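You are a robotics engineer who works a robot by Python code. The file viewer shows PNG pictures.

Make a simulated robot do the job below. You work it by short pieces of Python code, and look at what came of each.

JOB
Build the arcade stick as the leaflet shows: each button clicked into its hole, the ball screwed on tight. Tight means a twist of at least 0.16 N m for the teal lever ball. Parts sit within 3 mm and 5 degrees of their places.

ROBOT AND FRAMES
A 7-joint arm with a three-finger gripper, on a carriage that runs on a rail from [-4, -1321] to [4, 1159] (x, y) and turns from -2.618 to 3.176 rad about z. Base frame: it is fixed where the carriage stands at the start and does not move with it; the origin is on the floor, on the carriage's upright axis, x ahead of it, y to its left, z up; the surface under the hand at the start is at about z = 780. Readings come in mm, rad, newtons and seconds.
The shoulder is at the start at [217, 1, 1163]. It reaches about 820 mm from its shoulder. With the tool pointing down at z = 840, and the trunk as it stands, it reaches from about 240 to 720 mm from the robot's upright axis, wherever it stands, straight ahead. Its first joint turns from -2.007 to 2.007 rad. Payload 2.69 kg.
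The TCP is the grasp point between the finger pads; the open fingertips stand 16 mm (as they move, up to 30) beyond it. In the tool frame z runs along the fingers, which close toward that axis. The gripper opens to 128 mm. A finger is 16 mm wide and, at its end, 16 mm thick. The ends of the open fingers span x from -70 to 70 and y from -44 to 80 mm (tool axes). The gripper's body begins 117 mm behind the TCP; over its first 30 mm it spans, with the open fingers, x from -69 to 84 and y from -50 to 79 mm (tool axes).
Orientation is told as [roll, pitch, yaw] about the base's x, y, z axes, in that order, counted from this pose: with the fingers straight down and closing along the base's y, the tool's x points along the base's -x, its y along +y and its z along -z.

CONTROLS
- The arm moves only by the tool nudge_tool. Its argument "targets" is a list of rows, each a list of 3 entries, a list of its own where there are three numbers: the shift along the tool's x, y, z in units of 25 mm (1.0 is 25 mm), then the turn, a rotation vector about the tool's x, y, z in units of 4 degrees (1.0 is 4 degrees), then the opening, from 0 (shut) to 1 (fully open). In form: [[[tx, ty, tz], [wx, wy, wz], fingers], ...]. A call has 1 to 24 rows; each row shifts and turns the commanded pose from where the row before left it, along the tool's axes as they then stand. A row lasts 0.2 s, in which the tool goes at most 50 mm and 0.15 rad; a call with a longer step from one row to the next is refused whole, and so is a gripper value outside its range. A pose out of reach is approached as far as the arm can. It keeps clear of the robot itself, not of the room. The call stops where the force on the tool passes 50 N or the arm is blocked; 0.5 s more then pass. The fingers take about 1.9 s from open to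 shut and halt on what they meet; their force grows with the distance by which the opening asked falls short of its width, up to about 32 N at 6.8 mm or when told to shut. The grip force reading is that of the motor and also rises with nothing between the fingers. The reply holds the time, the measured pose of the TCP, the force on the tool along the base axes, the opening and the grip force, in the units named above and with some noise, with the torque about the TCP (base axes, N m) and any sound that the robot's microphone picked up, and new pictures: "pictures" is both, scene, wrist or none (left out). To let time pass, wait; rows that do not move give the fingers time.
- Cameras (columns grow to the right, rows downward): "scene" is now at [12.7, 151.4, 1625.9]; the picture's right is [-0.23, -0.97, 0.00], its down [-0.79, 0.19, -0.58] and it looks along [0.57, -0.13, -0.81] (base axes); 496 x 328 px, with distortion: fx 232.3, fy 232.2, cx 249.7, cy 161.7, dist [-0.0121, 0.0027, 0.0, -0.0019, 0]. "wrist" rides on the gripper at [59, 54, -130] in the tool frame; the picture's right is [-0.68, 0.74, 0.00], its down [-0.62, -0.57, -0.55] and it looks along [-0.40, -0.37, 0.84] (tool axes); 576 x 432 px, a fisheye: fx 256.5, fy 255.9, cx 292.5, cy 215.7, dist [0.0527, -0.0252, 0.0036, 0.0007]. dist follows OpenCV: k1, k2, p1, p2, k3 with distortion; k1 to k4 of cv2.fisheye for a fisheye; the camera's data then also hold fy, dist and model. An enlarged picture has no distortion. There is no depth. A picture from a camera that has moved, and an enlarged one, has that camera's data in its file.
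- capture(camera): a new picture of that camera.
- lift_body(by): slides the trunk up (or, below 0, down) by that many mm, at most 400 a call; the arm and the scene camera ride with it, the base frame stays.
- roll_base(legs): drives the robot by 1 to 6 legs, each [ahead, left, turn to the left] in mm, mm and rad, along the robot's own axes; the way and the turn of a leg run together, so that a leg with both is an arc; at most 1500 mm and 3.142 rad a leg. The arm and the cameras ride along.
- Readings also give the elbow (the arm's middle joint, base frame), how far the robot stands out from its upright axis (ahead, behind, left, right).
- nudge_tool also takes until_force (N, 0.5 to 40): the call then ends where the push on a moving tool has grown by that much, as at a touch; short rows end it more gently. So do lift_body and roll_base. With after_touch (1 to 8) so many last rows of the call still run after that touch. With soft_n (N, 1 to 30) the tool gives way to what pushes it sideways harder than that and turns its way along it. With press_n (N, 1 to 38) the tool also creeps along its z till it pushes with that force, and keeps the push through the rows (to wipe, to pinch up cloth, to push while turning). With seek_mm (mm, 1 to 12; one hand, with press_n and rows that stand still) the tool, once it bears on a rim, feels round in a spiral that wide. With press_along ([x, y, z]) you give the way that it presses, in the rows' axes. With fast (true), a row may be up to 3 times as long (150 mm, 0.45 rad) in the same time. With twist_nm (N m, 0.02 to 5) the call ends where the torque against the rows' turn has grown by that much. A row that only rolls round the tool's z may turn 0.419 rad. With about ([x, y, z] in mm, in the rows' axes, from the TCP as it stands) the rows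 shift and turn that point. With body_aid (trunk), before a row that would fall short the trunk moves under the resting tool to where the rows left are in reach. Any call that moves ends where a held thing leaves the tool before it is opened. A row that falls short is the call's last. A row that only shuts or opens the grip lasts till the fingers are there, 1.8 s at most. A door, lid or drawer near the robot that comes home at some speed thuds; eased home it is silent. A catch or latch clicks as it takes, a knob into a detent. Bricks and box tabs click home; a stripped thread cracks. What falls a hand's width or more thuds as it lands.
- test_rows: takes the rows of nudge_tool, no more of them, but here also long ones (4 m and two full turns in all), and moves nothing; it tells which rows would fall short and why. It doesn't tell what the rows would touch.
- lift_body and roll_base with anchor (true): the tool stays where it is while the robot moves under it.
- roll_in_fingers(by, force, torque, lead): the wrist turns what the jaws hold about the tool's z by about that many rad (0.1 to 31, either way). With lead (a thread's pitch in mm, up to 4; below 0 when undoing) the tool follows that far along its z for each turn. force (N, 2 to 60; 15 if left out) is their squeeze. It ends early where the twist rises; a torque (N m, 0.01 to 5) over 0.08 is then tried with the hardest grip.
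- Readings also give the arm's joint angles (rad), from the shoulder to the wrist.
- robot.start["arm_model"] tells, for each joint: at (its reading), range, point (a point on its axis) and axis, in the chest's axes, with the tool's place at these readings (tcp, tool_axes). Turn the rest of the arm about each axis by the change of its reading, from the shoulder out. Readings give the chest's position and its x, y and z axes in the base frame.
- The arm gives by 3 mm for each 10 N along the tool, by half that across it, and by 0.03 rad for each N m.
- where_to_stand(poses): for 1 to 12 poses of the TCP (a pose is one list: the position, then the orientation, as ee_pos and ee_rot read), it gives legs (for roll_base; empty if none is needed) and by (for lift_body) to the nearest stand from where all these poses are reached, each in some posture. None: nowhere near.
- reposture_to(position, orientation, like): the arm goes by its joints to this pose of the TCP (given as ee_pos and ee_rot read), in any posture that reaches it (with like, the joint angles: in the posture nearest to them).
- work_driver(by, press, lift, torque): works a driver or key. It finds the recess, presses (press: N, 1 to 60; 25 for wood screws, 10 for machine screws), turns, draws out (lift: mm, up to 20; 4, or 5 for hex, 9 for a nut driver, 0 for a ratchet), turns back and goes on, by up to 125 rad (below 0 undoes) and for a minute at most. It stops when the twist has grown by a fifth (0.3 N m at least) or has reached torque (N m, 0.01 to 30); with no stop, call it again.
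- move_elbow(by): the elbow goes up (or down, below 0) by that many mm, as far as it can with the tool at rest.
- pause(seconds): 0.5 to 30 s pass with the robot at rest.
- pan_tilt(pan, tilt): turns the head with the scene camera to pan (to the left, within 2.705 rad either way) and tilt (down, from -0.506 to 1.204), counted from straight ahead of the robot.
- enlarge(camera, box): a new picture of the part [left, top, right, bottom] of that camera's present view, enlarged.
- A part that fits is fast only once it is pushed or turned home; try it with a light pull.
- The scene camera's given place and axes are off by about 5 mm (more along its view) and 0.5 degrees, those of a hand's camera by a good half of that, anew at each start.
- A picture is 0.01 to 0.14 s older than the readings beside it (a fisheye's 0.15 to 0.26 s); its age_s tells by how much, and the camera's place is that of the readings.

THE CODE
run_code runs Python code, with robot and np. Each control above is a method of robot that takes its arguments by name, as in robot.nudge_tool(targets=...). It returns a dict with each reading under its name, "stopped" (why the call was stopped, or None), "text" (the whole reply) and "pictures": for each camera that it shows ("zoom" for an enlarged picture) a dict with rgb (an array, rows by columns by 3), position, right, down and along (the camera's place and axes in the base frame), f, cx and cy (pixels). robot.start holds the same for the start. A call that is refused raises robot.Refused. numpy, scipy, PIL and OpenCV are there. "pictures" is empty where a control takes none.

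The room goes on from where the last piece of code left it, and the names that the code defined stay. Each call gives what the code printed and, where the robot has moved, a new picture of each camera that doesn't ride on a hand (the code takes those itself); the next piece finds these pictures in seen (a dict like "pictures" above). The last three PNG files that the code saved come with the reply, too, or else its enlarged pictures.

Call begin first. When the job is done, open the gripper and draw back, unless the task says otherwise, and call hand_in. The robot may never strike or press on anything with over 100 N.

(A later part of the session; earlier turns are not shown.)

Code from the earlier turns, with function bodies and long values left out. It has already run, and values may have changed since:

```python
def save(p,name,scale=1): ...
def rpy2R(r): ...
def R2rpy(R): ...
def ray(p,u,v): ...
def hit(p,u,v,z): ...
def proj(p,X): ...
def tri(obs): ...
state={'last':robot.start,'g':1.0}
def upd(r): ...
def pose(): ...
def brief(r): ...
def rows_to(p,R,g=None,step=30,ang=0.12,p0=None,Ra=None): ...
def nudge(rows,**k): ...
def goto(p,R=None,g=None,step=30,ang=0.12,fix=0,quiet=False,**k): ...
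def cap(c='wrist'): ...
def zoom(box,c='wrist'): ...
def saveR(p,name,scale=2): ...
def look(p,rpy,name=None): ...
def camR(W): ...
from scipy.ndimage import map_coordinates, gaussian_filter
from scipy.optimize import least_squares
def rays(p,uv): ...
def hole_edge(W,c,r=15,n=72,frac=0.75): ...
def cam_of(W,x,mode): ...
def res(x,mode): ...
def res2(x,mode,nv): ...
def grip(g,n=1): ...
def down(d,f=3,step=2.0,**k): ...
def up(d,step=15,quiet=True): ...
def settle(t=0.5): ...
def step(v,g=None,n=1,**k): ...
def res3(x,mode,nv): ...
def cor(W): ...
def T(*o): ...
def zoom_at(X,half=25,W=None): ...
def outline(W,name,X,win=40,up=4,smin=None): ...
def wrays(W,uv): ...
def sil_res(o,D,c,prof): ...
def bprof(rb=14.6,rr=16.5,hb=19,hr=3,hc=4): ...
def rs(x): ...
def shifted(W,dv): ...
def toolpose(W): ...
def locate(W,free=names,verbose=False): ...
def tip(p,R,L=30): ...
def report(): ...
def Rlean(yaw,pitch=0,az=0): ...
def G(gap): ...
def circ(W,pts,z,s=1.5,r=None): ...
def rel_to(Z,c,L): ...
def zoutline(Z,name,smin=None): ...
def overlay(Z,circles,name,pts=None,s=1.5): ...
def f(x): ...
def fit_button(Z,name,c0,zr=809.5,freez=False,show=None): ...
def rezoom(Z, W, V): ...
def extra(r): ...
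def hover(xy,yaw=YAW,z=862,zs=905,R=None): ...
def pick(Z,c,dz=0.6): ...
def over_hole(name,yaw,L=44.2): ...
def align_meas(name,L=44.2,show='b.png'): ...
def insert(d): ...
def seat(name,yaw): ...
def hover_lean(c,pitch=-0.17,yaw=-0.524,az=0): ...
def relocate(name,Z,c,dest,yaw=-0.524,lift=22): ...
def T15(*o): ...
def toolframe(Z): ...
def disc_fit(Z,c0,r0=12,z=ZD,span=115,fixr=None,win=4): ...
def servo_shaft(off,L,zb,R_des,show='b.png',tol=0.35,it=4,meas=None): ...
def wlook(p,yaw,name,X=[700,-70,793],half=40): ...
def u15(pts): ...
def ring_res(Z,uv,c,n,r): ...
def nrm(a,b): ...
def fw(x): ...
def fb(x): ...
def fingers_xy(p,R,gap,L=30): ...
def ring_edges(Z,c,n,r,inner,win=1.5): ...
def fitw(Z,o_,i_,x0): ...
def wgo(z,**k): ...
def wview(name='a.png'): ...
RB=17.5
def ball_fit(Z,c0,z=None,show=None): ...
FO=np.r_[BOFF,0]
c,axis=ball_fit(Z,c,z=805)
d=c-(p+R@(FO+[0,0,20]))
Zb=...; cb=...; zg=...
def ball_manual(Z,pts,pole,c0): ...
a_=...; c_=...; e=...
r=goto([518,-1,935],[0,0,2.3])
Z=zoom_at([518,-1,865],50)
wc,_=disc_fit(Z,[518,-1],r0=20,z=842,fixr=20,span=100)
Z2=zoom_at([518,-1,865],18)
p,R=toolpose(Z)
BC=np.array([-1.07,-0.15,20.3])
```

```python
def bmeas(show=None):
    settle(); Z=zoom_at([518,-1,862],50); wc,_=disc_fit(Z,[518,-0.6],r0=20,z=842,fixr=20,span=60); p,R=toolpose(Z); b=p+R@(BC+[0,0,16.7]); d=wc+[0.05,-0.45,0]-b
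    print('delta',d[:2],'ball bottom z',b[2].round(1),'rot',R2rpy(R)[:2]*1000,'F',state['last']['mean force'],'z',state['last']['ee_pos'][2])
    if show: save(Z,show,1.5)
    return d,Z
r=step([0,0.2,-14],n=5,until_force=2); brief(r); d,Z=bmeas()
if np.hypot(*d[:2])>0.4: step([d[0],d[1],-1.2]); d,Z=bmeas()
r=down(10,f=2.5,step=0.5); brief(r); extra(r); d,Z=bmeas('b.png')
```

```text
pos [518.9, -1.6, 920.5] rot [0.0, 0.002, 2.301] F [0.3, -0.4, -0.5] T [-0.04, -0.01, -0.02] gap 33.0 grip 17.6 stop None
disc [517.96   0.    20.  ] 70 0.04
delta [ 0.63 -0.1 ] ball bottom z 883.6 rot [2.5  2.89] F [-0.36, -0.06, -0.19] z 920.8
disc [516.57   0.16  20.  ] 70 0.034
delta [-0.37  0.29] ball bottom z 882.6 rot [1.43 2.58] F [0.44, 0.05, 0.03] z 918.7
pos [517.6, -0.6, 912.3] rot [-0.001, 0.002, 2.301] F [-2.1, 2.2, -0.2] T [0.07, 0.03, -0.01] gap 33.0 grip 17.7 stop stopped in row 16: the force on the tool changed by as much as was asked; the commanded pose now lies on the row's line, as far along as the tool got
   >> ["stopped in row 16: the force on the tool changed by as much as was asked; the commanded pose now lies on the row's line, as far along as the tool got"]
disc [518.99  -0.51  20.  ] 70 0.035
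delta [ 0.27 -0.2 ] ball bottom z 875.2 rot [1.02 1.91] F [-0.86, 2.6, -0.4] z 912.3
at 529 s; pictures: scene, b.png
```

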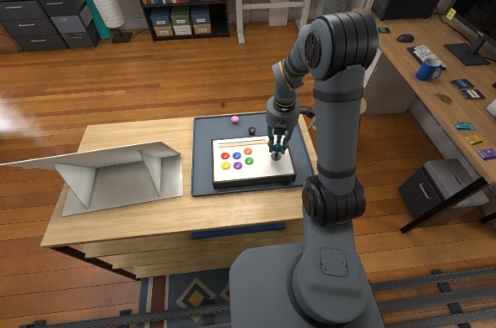

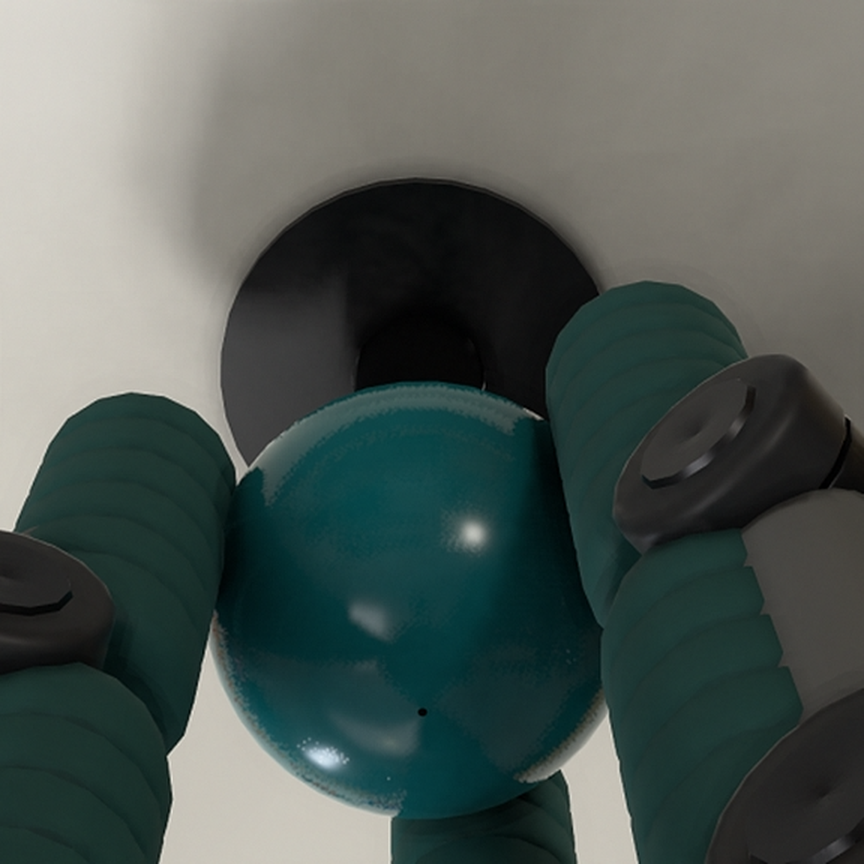

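```python
r=step([-0.2,0.4,0]); r=nudge([[[0,0,0],[0,0,0],state['g']]]*6,press_n=4); brief(r); extra(r)
def turn(rad,per=0.25,**k):
    n=int(np.ceil(abs(rad)/per)); r=nudge([[[0,0,0],[0,0,rad/n/np.radians(4)],state['g']]]*n,**k); brief(r); extra(r); return r
r=turn(1.5,0.2,press_n=4,twist_nm=0.12)
if not r['stopped']: r=turn(2.0,0.2,press_n=4,twist_nm=0.12)
if not r['stopped']: r=turn(1.8,0.2,press_n=4,twist_nm=0.12)
print(r['joint angles']); d,Z=bmeas('b.png')
```

```text
pos [517.5, -0.6, 912.2] rot [-0.001, 0.003, 2.301] F [-0.6, -1.2, 6.5] T [0.05, 0.03, -0.01] gap 33.0 grip 17.6 stop None
pos [517.5, -0.5, 912.0] rot [-0.005, 0.002, 0.799] F [-0.4, 0.2, 6.3] T [0.02, 0.05, 0.04] gap 33.0 grip 17.8 stop None
pos [518.9, -1.2, 912.3] rot [0.002, -0.006, -1.201] F [1.3, 0.7, 2.5] T [-0.04, 0.11, 0.0] gap 33.0 grip 17.9 stop None
pos [519.0, -1.1, 912.0] rot [0.006, 0.0, -3.003] F [0.2, 0.5, 2.7] T [0.0, -0.02, 0.04] gap 33.0 grip 17.9 stop None
[-0.497, 0.702, 0.431, 2.021, -0.216, 0.799, 2.595]
disc [519.92  -1.07  20.  ] 70 0.041
delta [0.62 0.34] ball bottom z 874.7 rot [ 6.14 -0.09] F [0.74, 0.97, 3.16] z 912.0
at 538 s; pictures: scene, b.png
```

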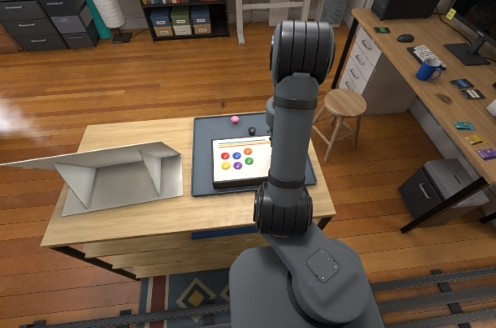

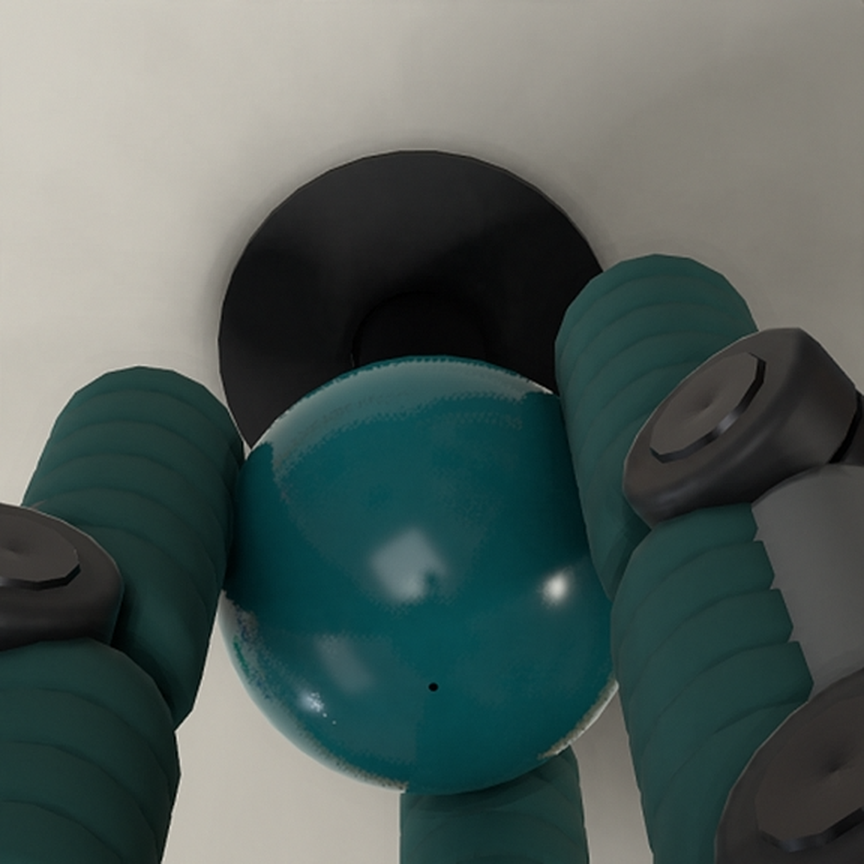

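```python
for i in range(3):
    r=step([0,0,1.0]); r=settle(); print(r['ee_pos'],r['mean force'])
    if r['mean force'][2]<-3: break
r=step([0,0,-1.0*(i+1)+0.6]); r=settle(); print(r['ee_pos'],r['mean force'])
```

```text
[519.0, -1.1, 912.0] [0.54, 0.55, 0.13]
[519.0, -1.1, 912.0] [0.12, 0.05, -2.88]
[519.0, -1.1, 912.0] [-0.93, -0.07, -6.2]
[519.0, -1.1, 912.0] [-1.62, -0.07, -0.79]
at 541 s; pictures: scene
```

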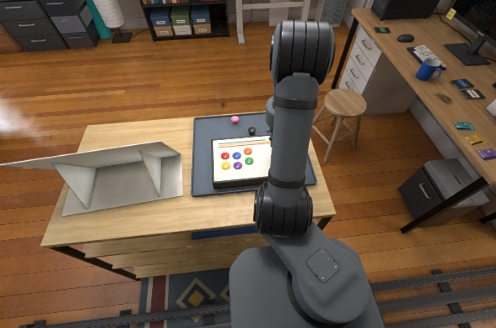

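```python
r=upd(robot.roll_in_fingers(by=12.5,force=15,torque=0.22,lead=1.0)); print(r['text']); state['g']=r['finger_gap']/128
Z=zoom_at([518,-1,875],50); save(Z,'b.png',1.5); c,ax_=ball_fit(Z,[518.5,-1,889])
```

```text
t: 588.1
ee_pos: [517.5, -1.6, 908.9]
ee_rot: [0.004, 0.002, -2.939]
ft_force: [-0.1, 0.0, -0.6]
mean force: [0.61, -0.14, 0.1]
ft_torque: [0.05, -0.02, 0.0]
finger_gap: 48.7
grip_force: 0.1
joint angles: [-0.515, 0.73, 0.436, 2.021, -0.209, 0.791, 2.519]
elbow: [346.4, 37.4, 1346.7]
trunk travel left (down, up): [-719.0, 271.0]
robot x, y, heading: [0.7, -8.4, -0.007]
stands out: [612.0, 219.0, 1376.0, 1524.0]
chest position: [-0.4, -6.6, 1102.4]
chest axes: [[1.0, -0.0028, 0.0], [0.0028, 1.0, 0.0], [0.0, 0.0, 1.0]]
head pan, tilt: [-0.099, 0.949]
fingers rolled: 12.497
strokes: 5
ball [516.25  -0.52 884.56] n 111 med 0.551 axis deg [-3.8   1.89]
at 588 s; pictures: scene, b.png
```

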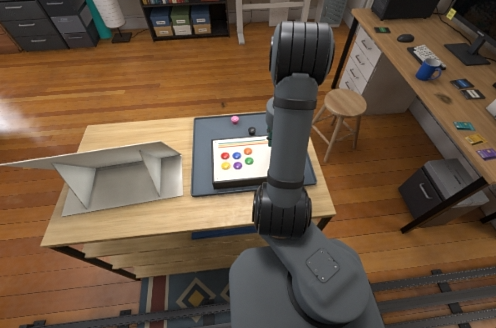

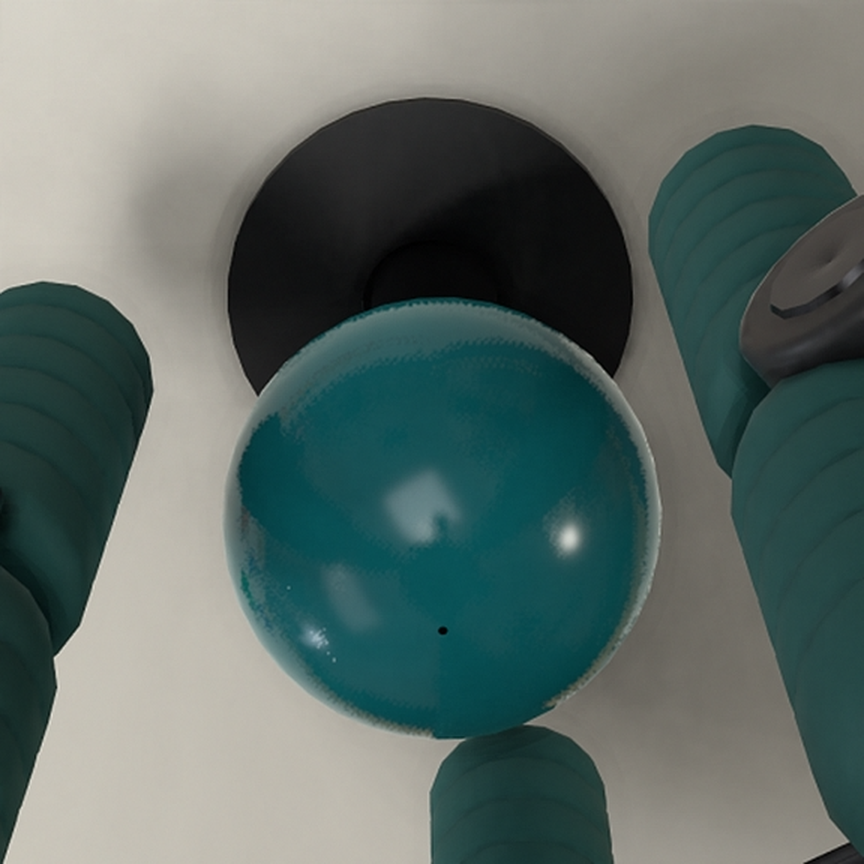

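```python
def pole_height(Z):
    wc,_=disc_fit(Z,[518,-0.6],r0=20,z=842,fixr=20,span=60); ax0=wc+[0.05,-0.45,0]
    g=Z['rgb'].astype(float).sum(2); dog=(gaussian_filter(g,7)-gaussian_filter(g,1.5))/(gaussian_filter(g,7)+20)
    u0,v0=proj(Z,np.r_[ax0[:2],905])[0]; yy,xx=np.mgrid[:g.shape[0],:g.shape[1]]; dog[(xx-u0)**2+(yy-v0)**2>45**2]=-9
    v,u=np.unravel_index(np.argmax(dog),dog.shape); m=((xx-u)**2+(yy-v)**2<25)*np.maximum(dog-0.5*dog.max(),0); u,v=(m*xx).sum()/m.sum(),(m*yy).sum()/m.sum()
    d=wrays(Z,[[u,v]])[0]; o=Z['position']; t=((ax0-o)[:2]@d[:2])/(d[:2]@d[:2]); P=o+d*t; print('pole z',P[2].round(2),'side',(P-ax0)[:2]); return P[2]
pole_height(Z)
r=upd(robot.roll_in_fingers(by=25,force=15,torque=0.22,lead=1.0)); print(r['text']); state['g']=r['finger_gap']/128
Z=zoom_at([518,-1,875],50); save(Z,'b.png',1.5); pole_height(Z)
```

```text
disc [518.02  -0.63  20.  ] 70 0.037
pole z 907.37 side [-0.26 -0.45]
t: 659.0
ee_pos: [517.3, -2.0, 906.4]
ee_rot: [-0.011, -0.002, 1.276]
ft_force: [0.0, -0.1, 0.9]
mean force: [-0.05, 0.09, 0.07]
ft_torque: [-0.02, -0.01, 0.02]
finger_gap: 48.7
grip_force: 0.1
joint angles: [0.093, -0.164, 0.372, 2.159, -0.185, 0.698, -1.384]
elbow: [354.4, -13.8, 1359.3]
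trunk travel left (down, up): [-719.0, 271.0]
robot x, y, heading: [0.7, -8.4, -0.007]
stands out: [579.0, 219.0, 1376.0, 1524.0]
chest position: [-0.4, -6.6, 1102.4]
chest axes: [[1.0, -0.0028, 0.0], [0.0028, 1.0, 0.0], [0.0, 0.0, 1.0]]
head pan, tilt: [-0.099, 0.949]
fingers rolled: 13.247
strokes: 8
stopped: the twist at the wrist rose to the torque asked for
disc [519.49   0.89  20.  ] 70 0.032
pole z 904.59 side [ 0.1  -0.17]
at 659 s; pictures: scene, b.png
```

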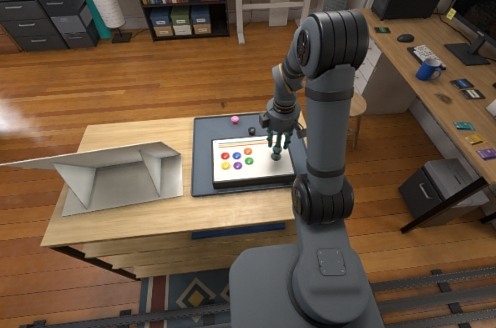

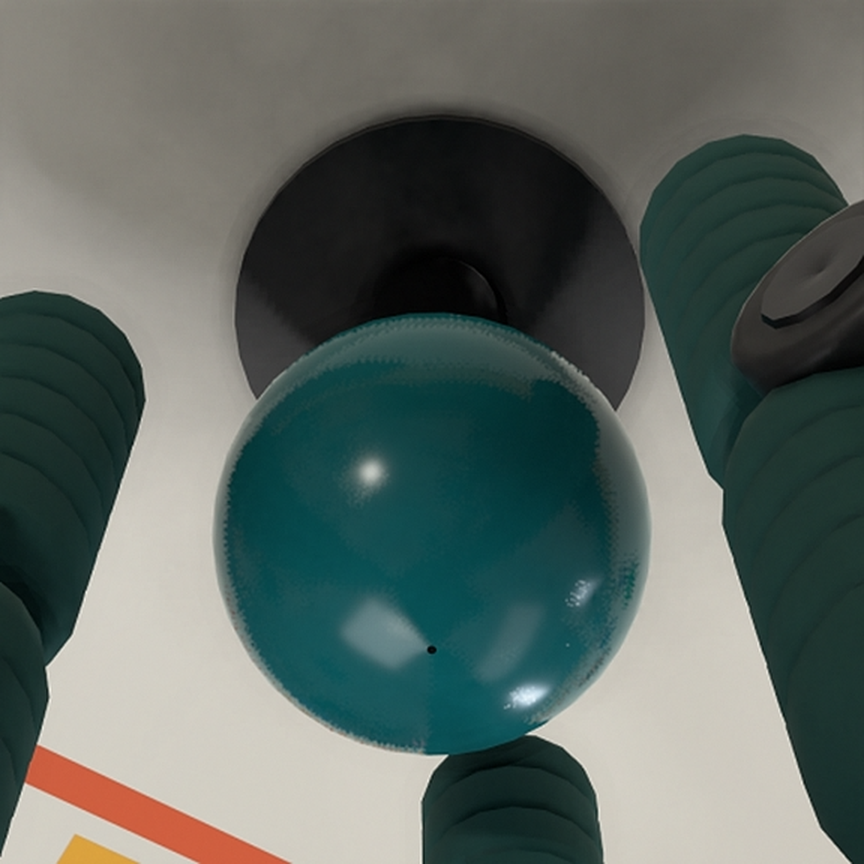

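```python
p,R=pose(); goto(p,[0,0,1.276],quiet=True)
settle(); Z=zoom_at([518,-1,875],50); wc,_=disc_fit(Z,[518,-0.6],r0=20,z=842,fixr=20,span=60); p,R=toolpose(Z); d=np.r_[wc[:2]+[0.05,-0.45],887]-(p+R@BC); print(d)
if np.linalg.norm(d)>0.7: step(d)
def tq(n=6):
    a=[];f=[]
    for _ in range(n): r=settle(); a.append(r['ft_torque'][2]); f.append(r['mean force'])
    return np.mean(a),np.mean(f,0),r['ee_rot'][2]
print('open',tq())
r=step([0,0,0],g=G(25),n=8); brief(r); t0=tq(); print('shut',t0); tot=0
for i in range(14):
    r=nudge([[[0,0,0],[0,0,0.008/np.radians(4)],state['g']]]); tot+=0.008; extra(r); t=tq(5); print(round(tot,3),round(t[0],3),t[1],t[2])
    if t[0]>0.2: break
```

```text
disc [519.67   0.3   20.  ] 70 0.028
[-0.37  0.11  0.03]
open (np.float64(0.01), array([-0.  , -0.05, -0.02]), 1.276)
pos [518.2, -0.6, 905.7] rot [-0.002, 0.0, 1.278] F [0.2, 0.5, 0.5] T [-0.02, -0.01, 0.03] gap 32.8 grip 31.0 stop None
shut (np.float64(0.01), array([ 0.12, -0.  ,  0.14]), 1.278)
0.008 0.252 [ 0.05 -0.09  0.07] 1.276
at 671 s; pictures: scene, 843_zoom.png
```

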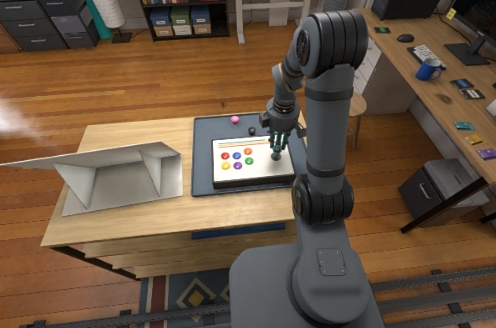

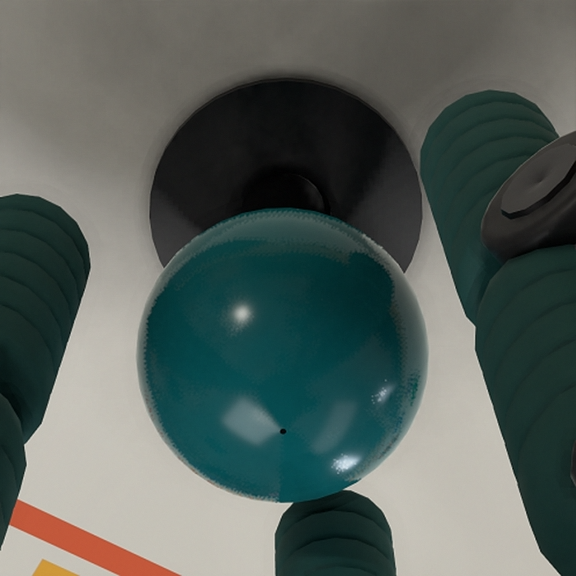

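```python
print(tq(3))
r=grip(G(60)); extra(r); r=step([0,0,60],n=4); brief(r); grip(1.0)
r=goto([560,90,975],[0,0,0.8]); settle()
W=cap(); save(W,'a.png',2)
r=goto([690,60,935],[0,0,-2.35]); settle()
W=cap(); save(zoom_at([518,-1,865],30),'b.png',1.5); save(zoom_at([525,146,845],55),'c.png',1.5)
```

```text
(np.float64(0.21), array([0.31, 0.08, 0.23]), 1.274)
pos [518.2, -0.6, 905.7] rot [0.0, -0.001, 1.265] F [0.6, 0.1, -0.5] T [-0.02, 0.01, 0.02] gap 59.7 grip 0.1 stop None
pos [518.4, 0.3, 968.0] rot [-0.001, -0.001, 1.267] F [0.3, 0.2, -0.6] T [-0.02, 0.02, -0.04] gap 59.7 grip 0.1 stop None
pos [518.5, 0.2, 968.0] rot [0.0, -0.001, 1.267] F [0.5, 0.7, -0.1] T [0.0, 0.01, 0.02] gap 128.1 grip 0.0 stop None
pos [560.3, 89.2, 972.6] rot [0.004, 0.003, 0.798] F [1.3, -0.3, -0.2] T [0.03, 0.0, 0.0] gap 128.1 grip 0.1 stop None
pos [647.2, 67.7, 946.3] rot [0.003, -0.003, 2.898] F [1.2, -0.7, 1.3] T [-0.04, -0.01, -0.02] gap 128.1 grip 0.1 stop None
at 683 s; pictures: scene, a.png, b.png, c.png
```

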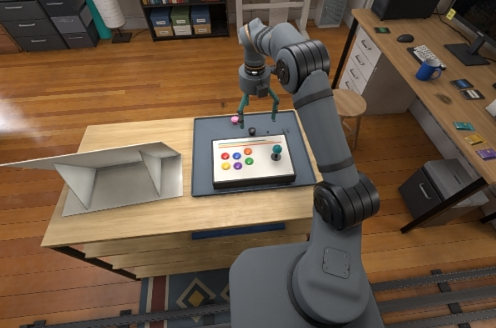

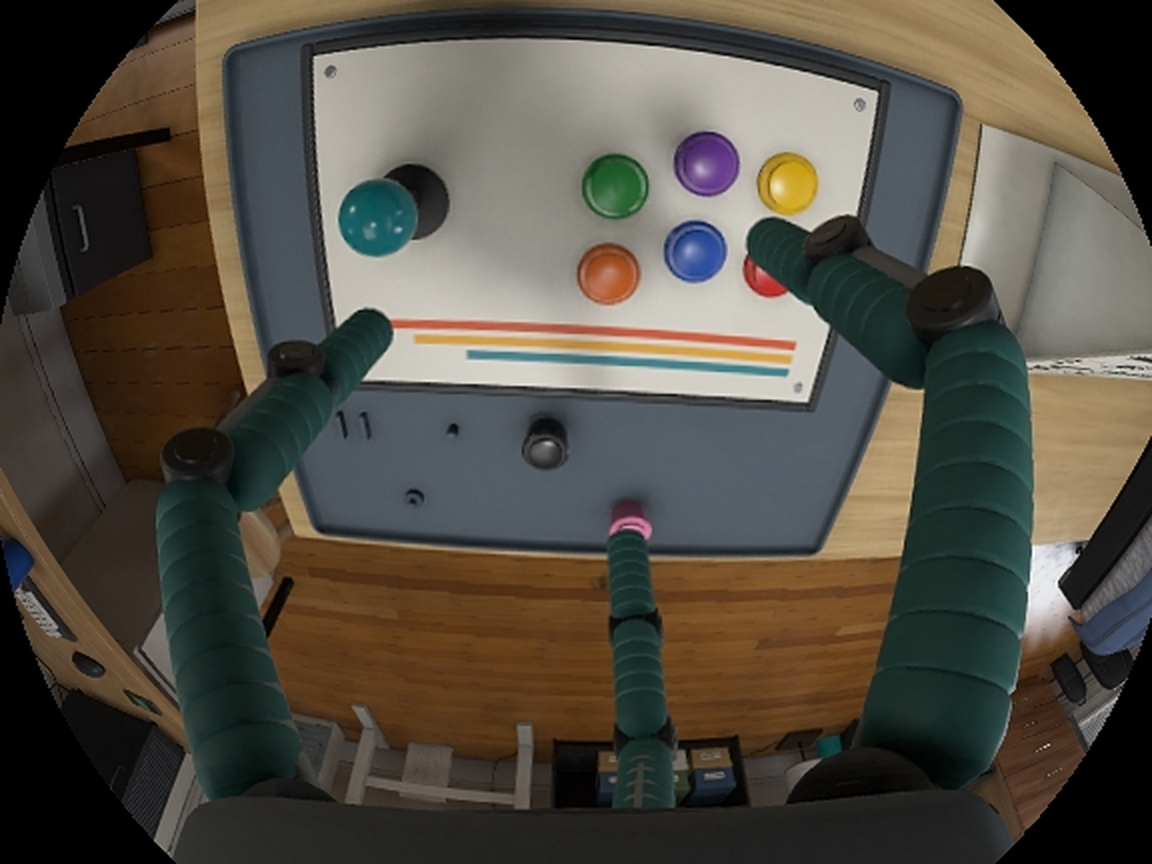

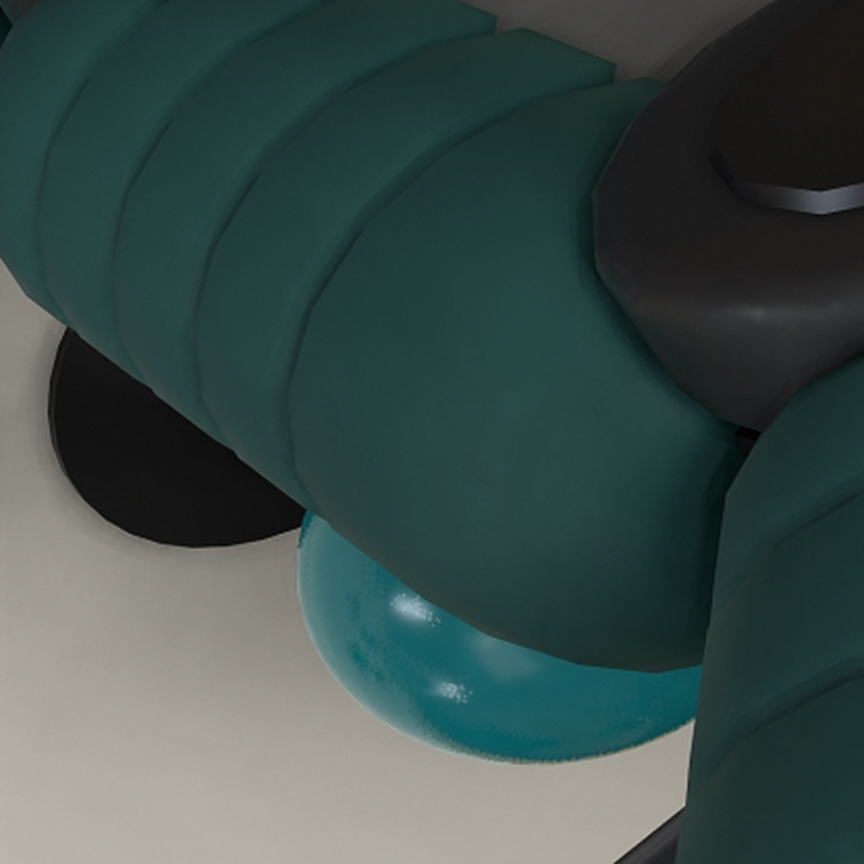

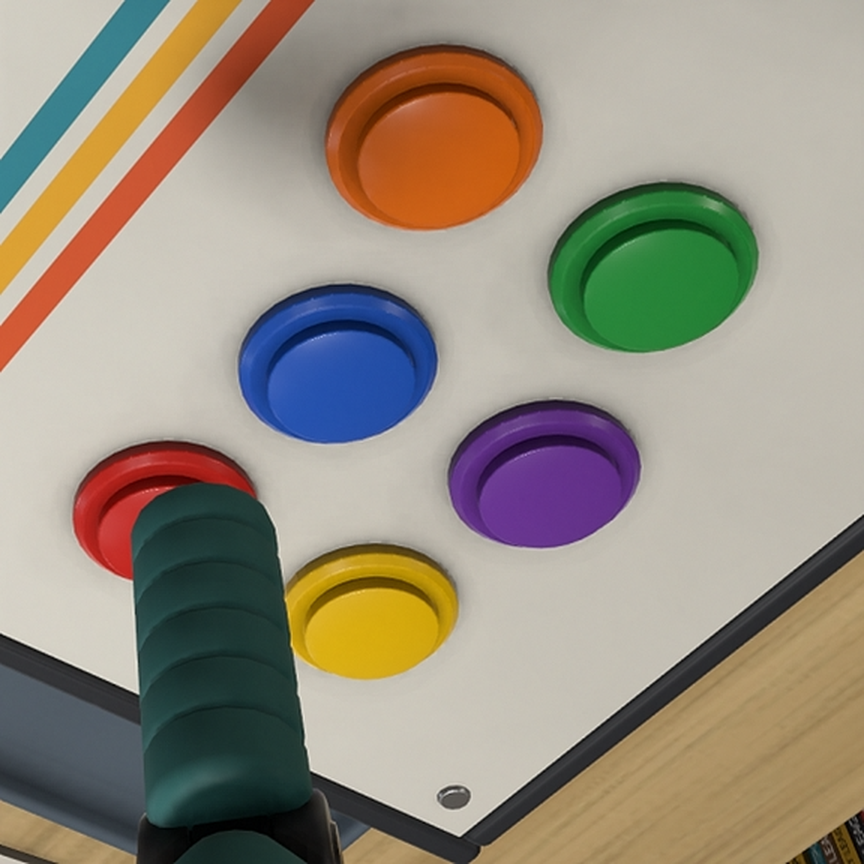

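```python
goto([620,100,975],[0,0,1.4],quiet=True); goto([560,180,950],[0,0,-0.3],quiet=True)
r=goto([540,200,900],[0,0,-0.9]); settle()
save(zoom_at([518,-1,868],24),'b.png',1.5)
r=goto([560,150,1060],[0,0,0]); r=upd(robot.roll_base(legs=[[0,-120,0]])); settle()
r=goto([480,-200,1080],[0,0,0])
S=cap('scene'); u,v=proj(S,[600,100,820])[0]; save(zoom([u-65,v-45,u+65,v+45],'scene'),'a.png',2)
```

```text
pos [539.9, 200.8, 898.7] rot [0.0, 0.005, -0.893] F [-0.5, 0.8, -0.9] T [0.03, 0.0, -0.01] gap 128.1 grip 0.1 stop None
pos [561.9, 149.5, 1057.8] rot [0.0, -0.007, 0.003] F [0.2, -0.9, -0.3] T [0.0, 0.06, -0.01] gap 128.1 grip 0.0 stop None
pos [479.2, -200.4, 1081.9] rot [0.004, -0.003, 0.0] F [0.3, 0.2, 0.7] T [0.0, -0.01, -0.02] gap 128.1 grip 0.2 stop None
at 698 s; pictures: scene, b.png, a.png
```

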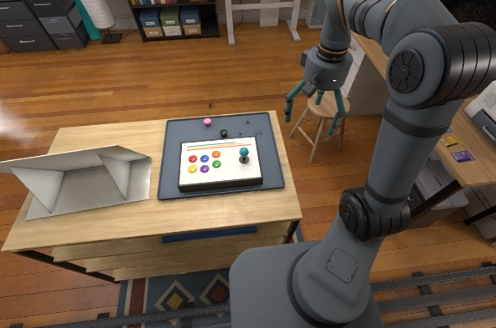

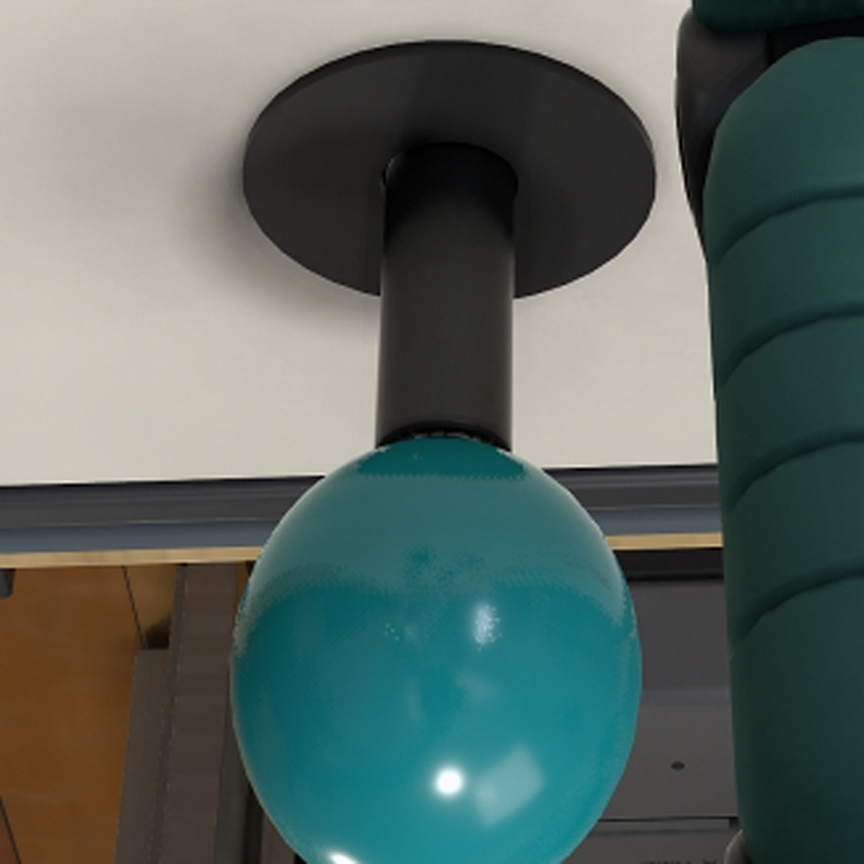

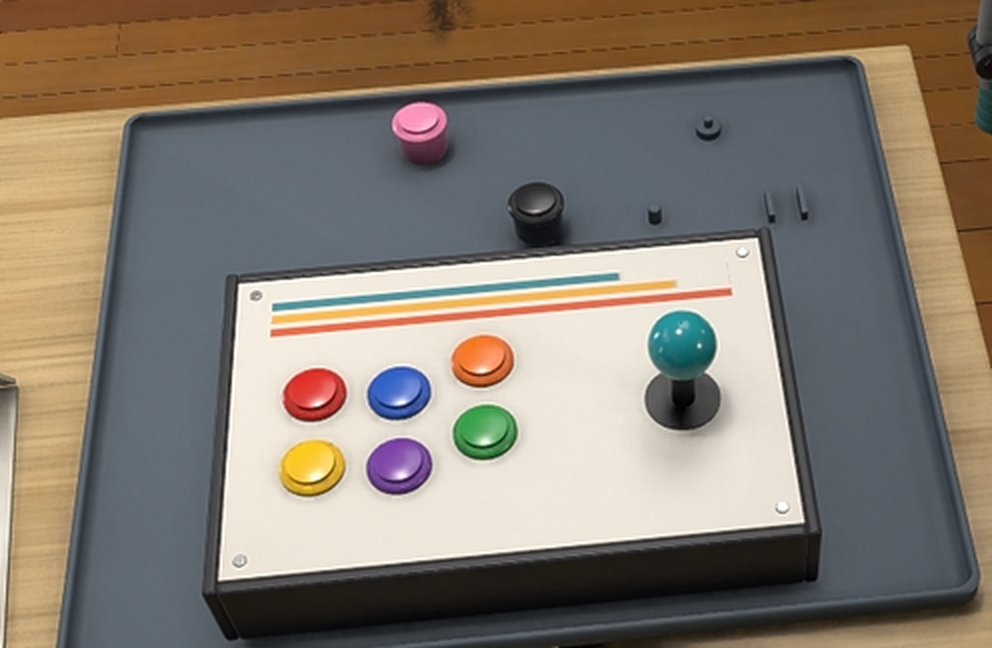

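Request:
hand_in()

```text
Handed in.
```

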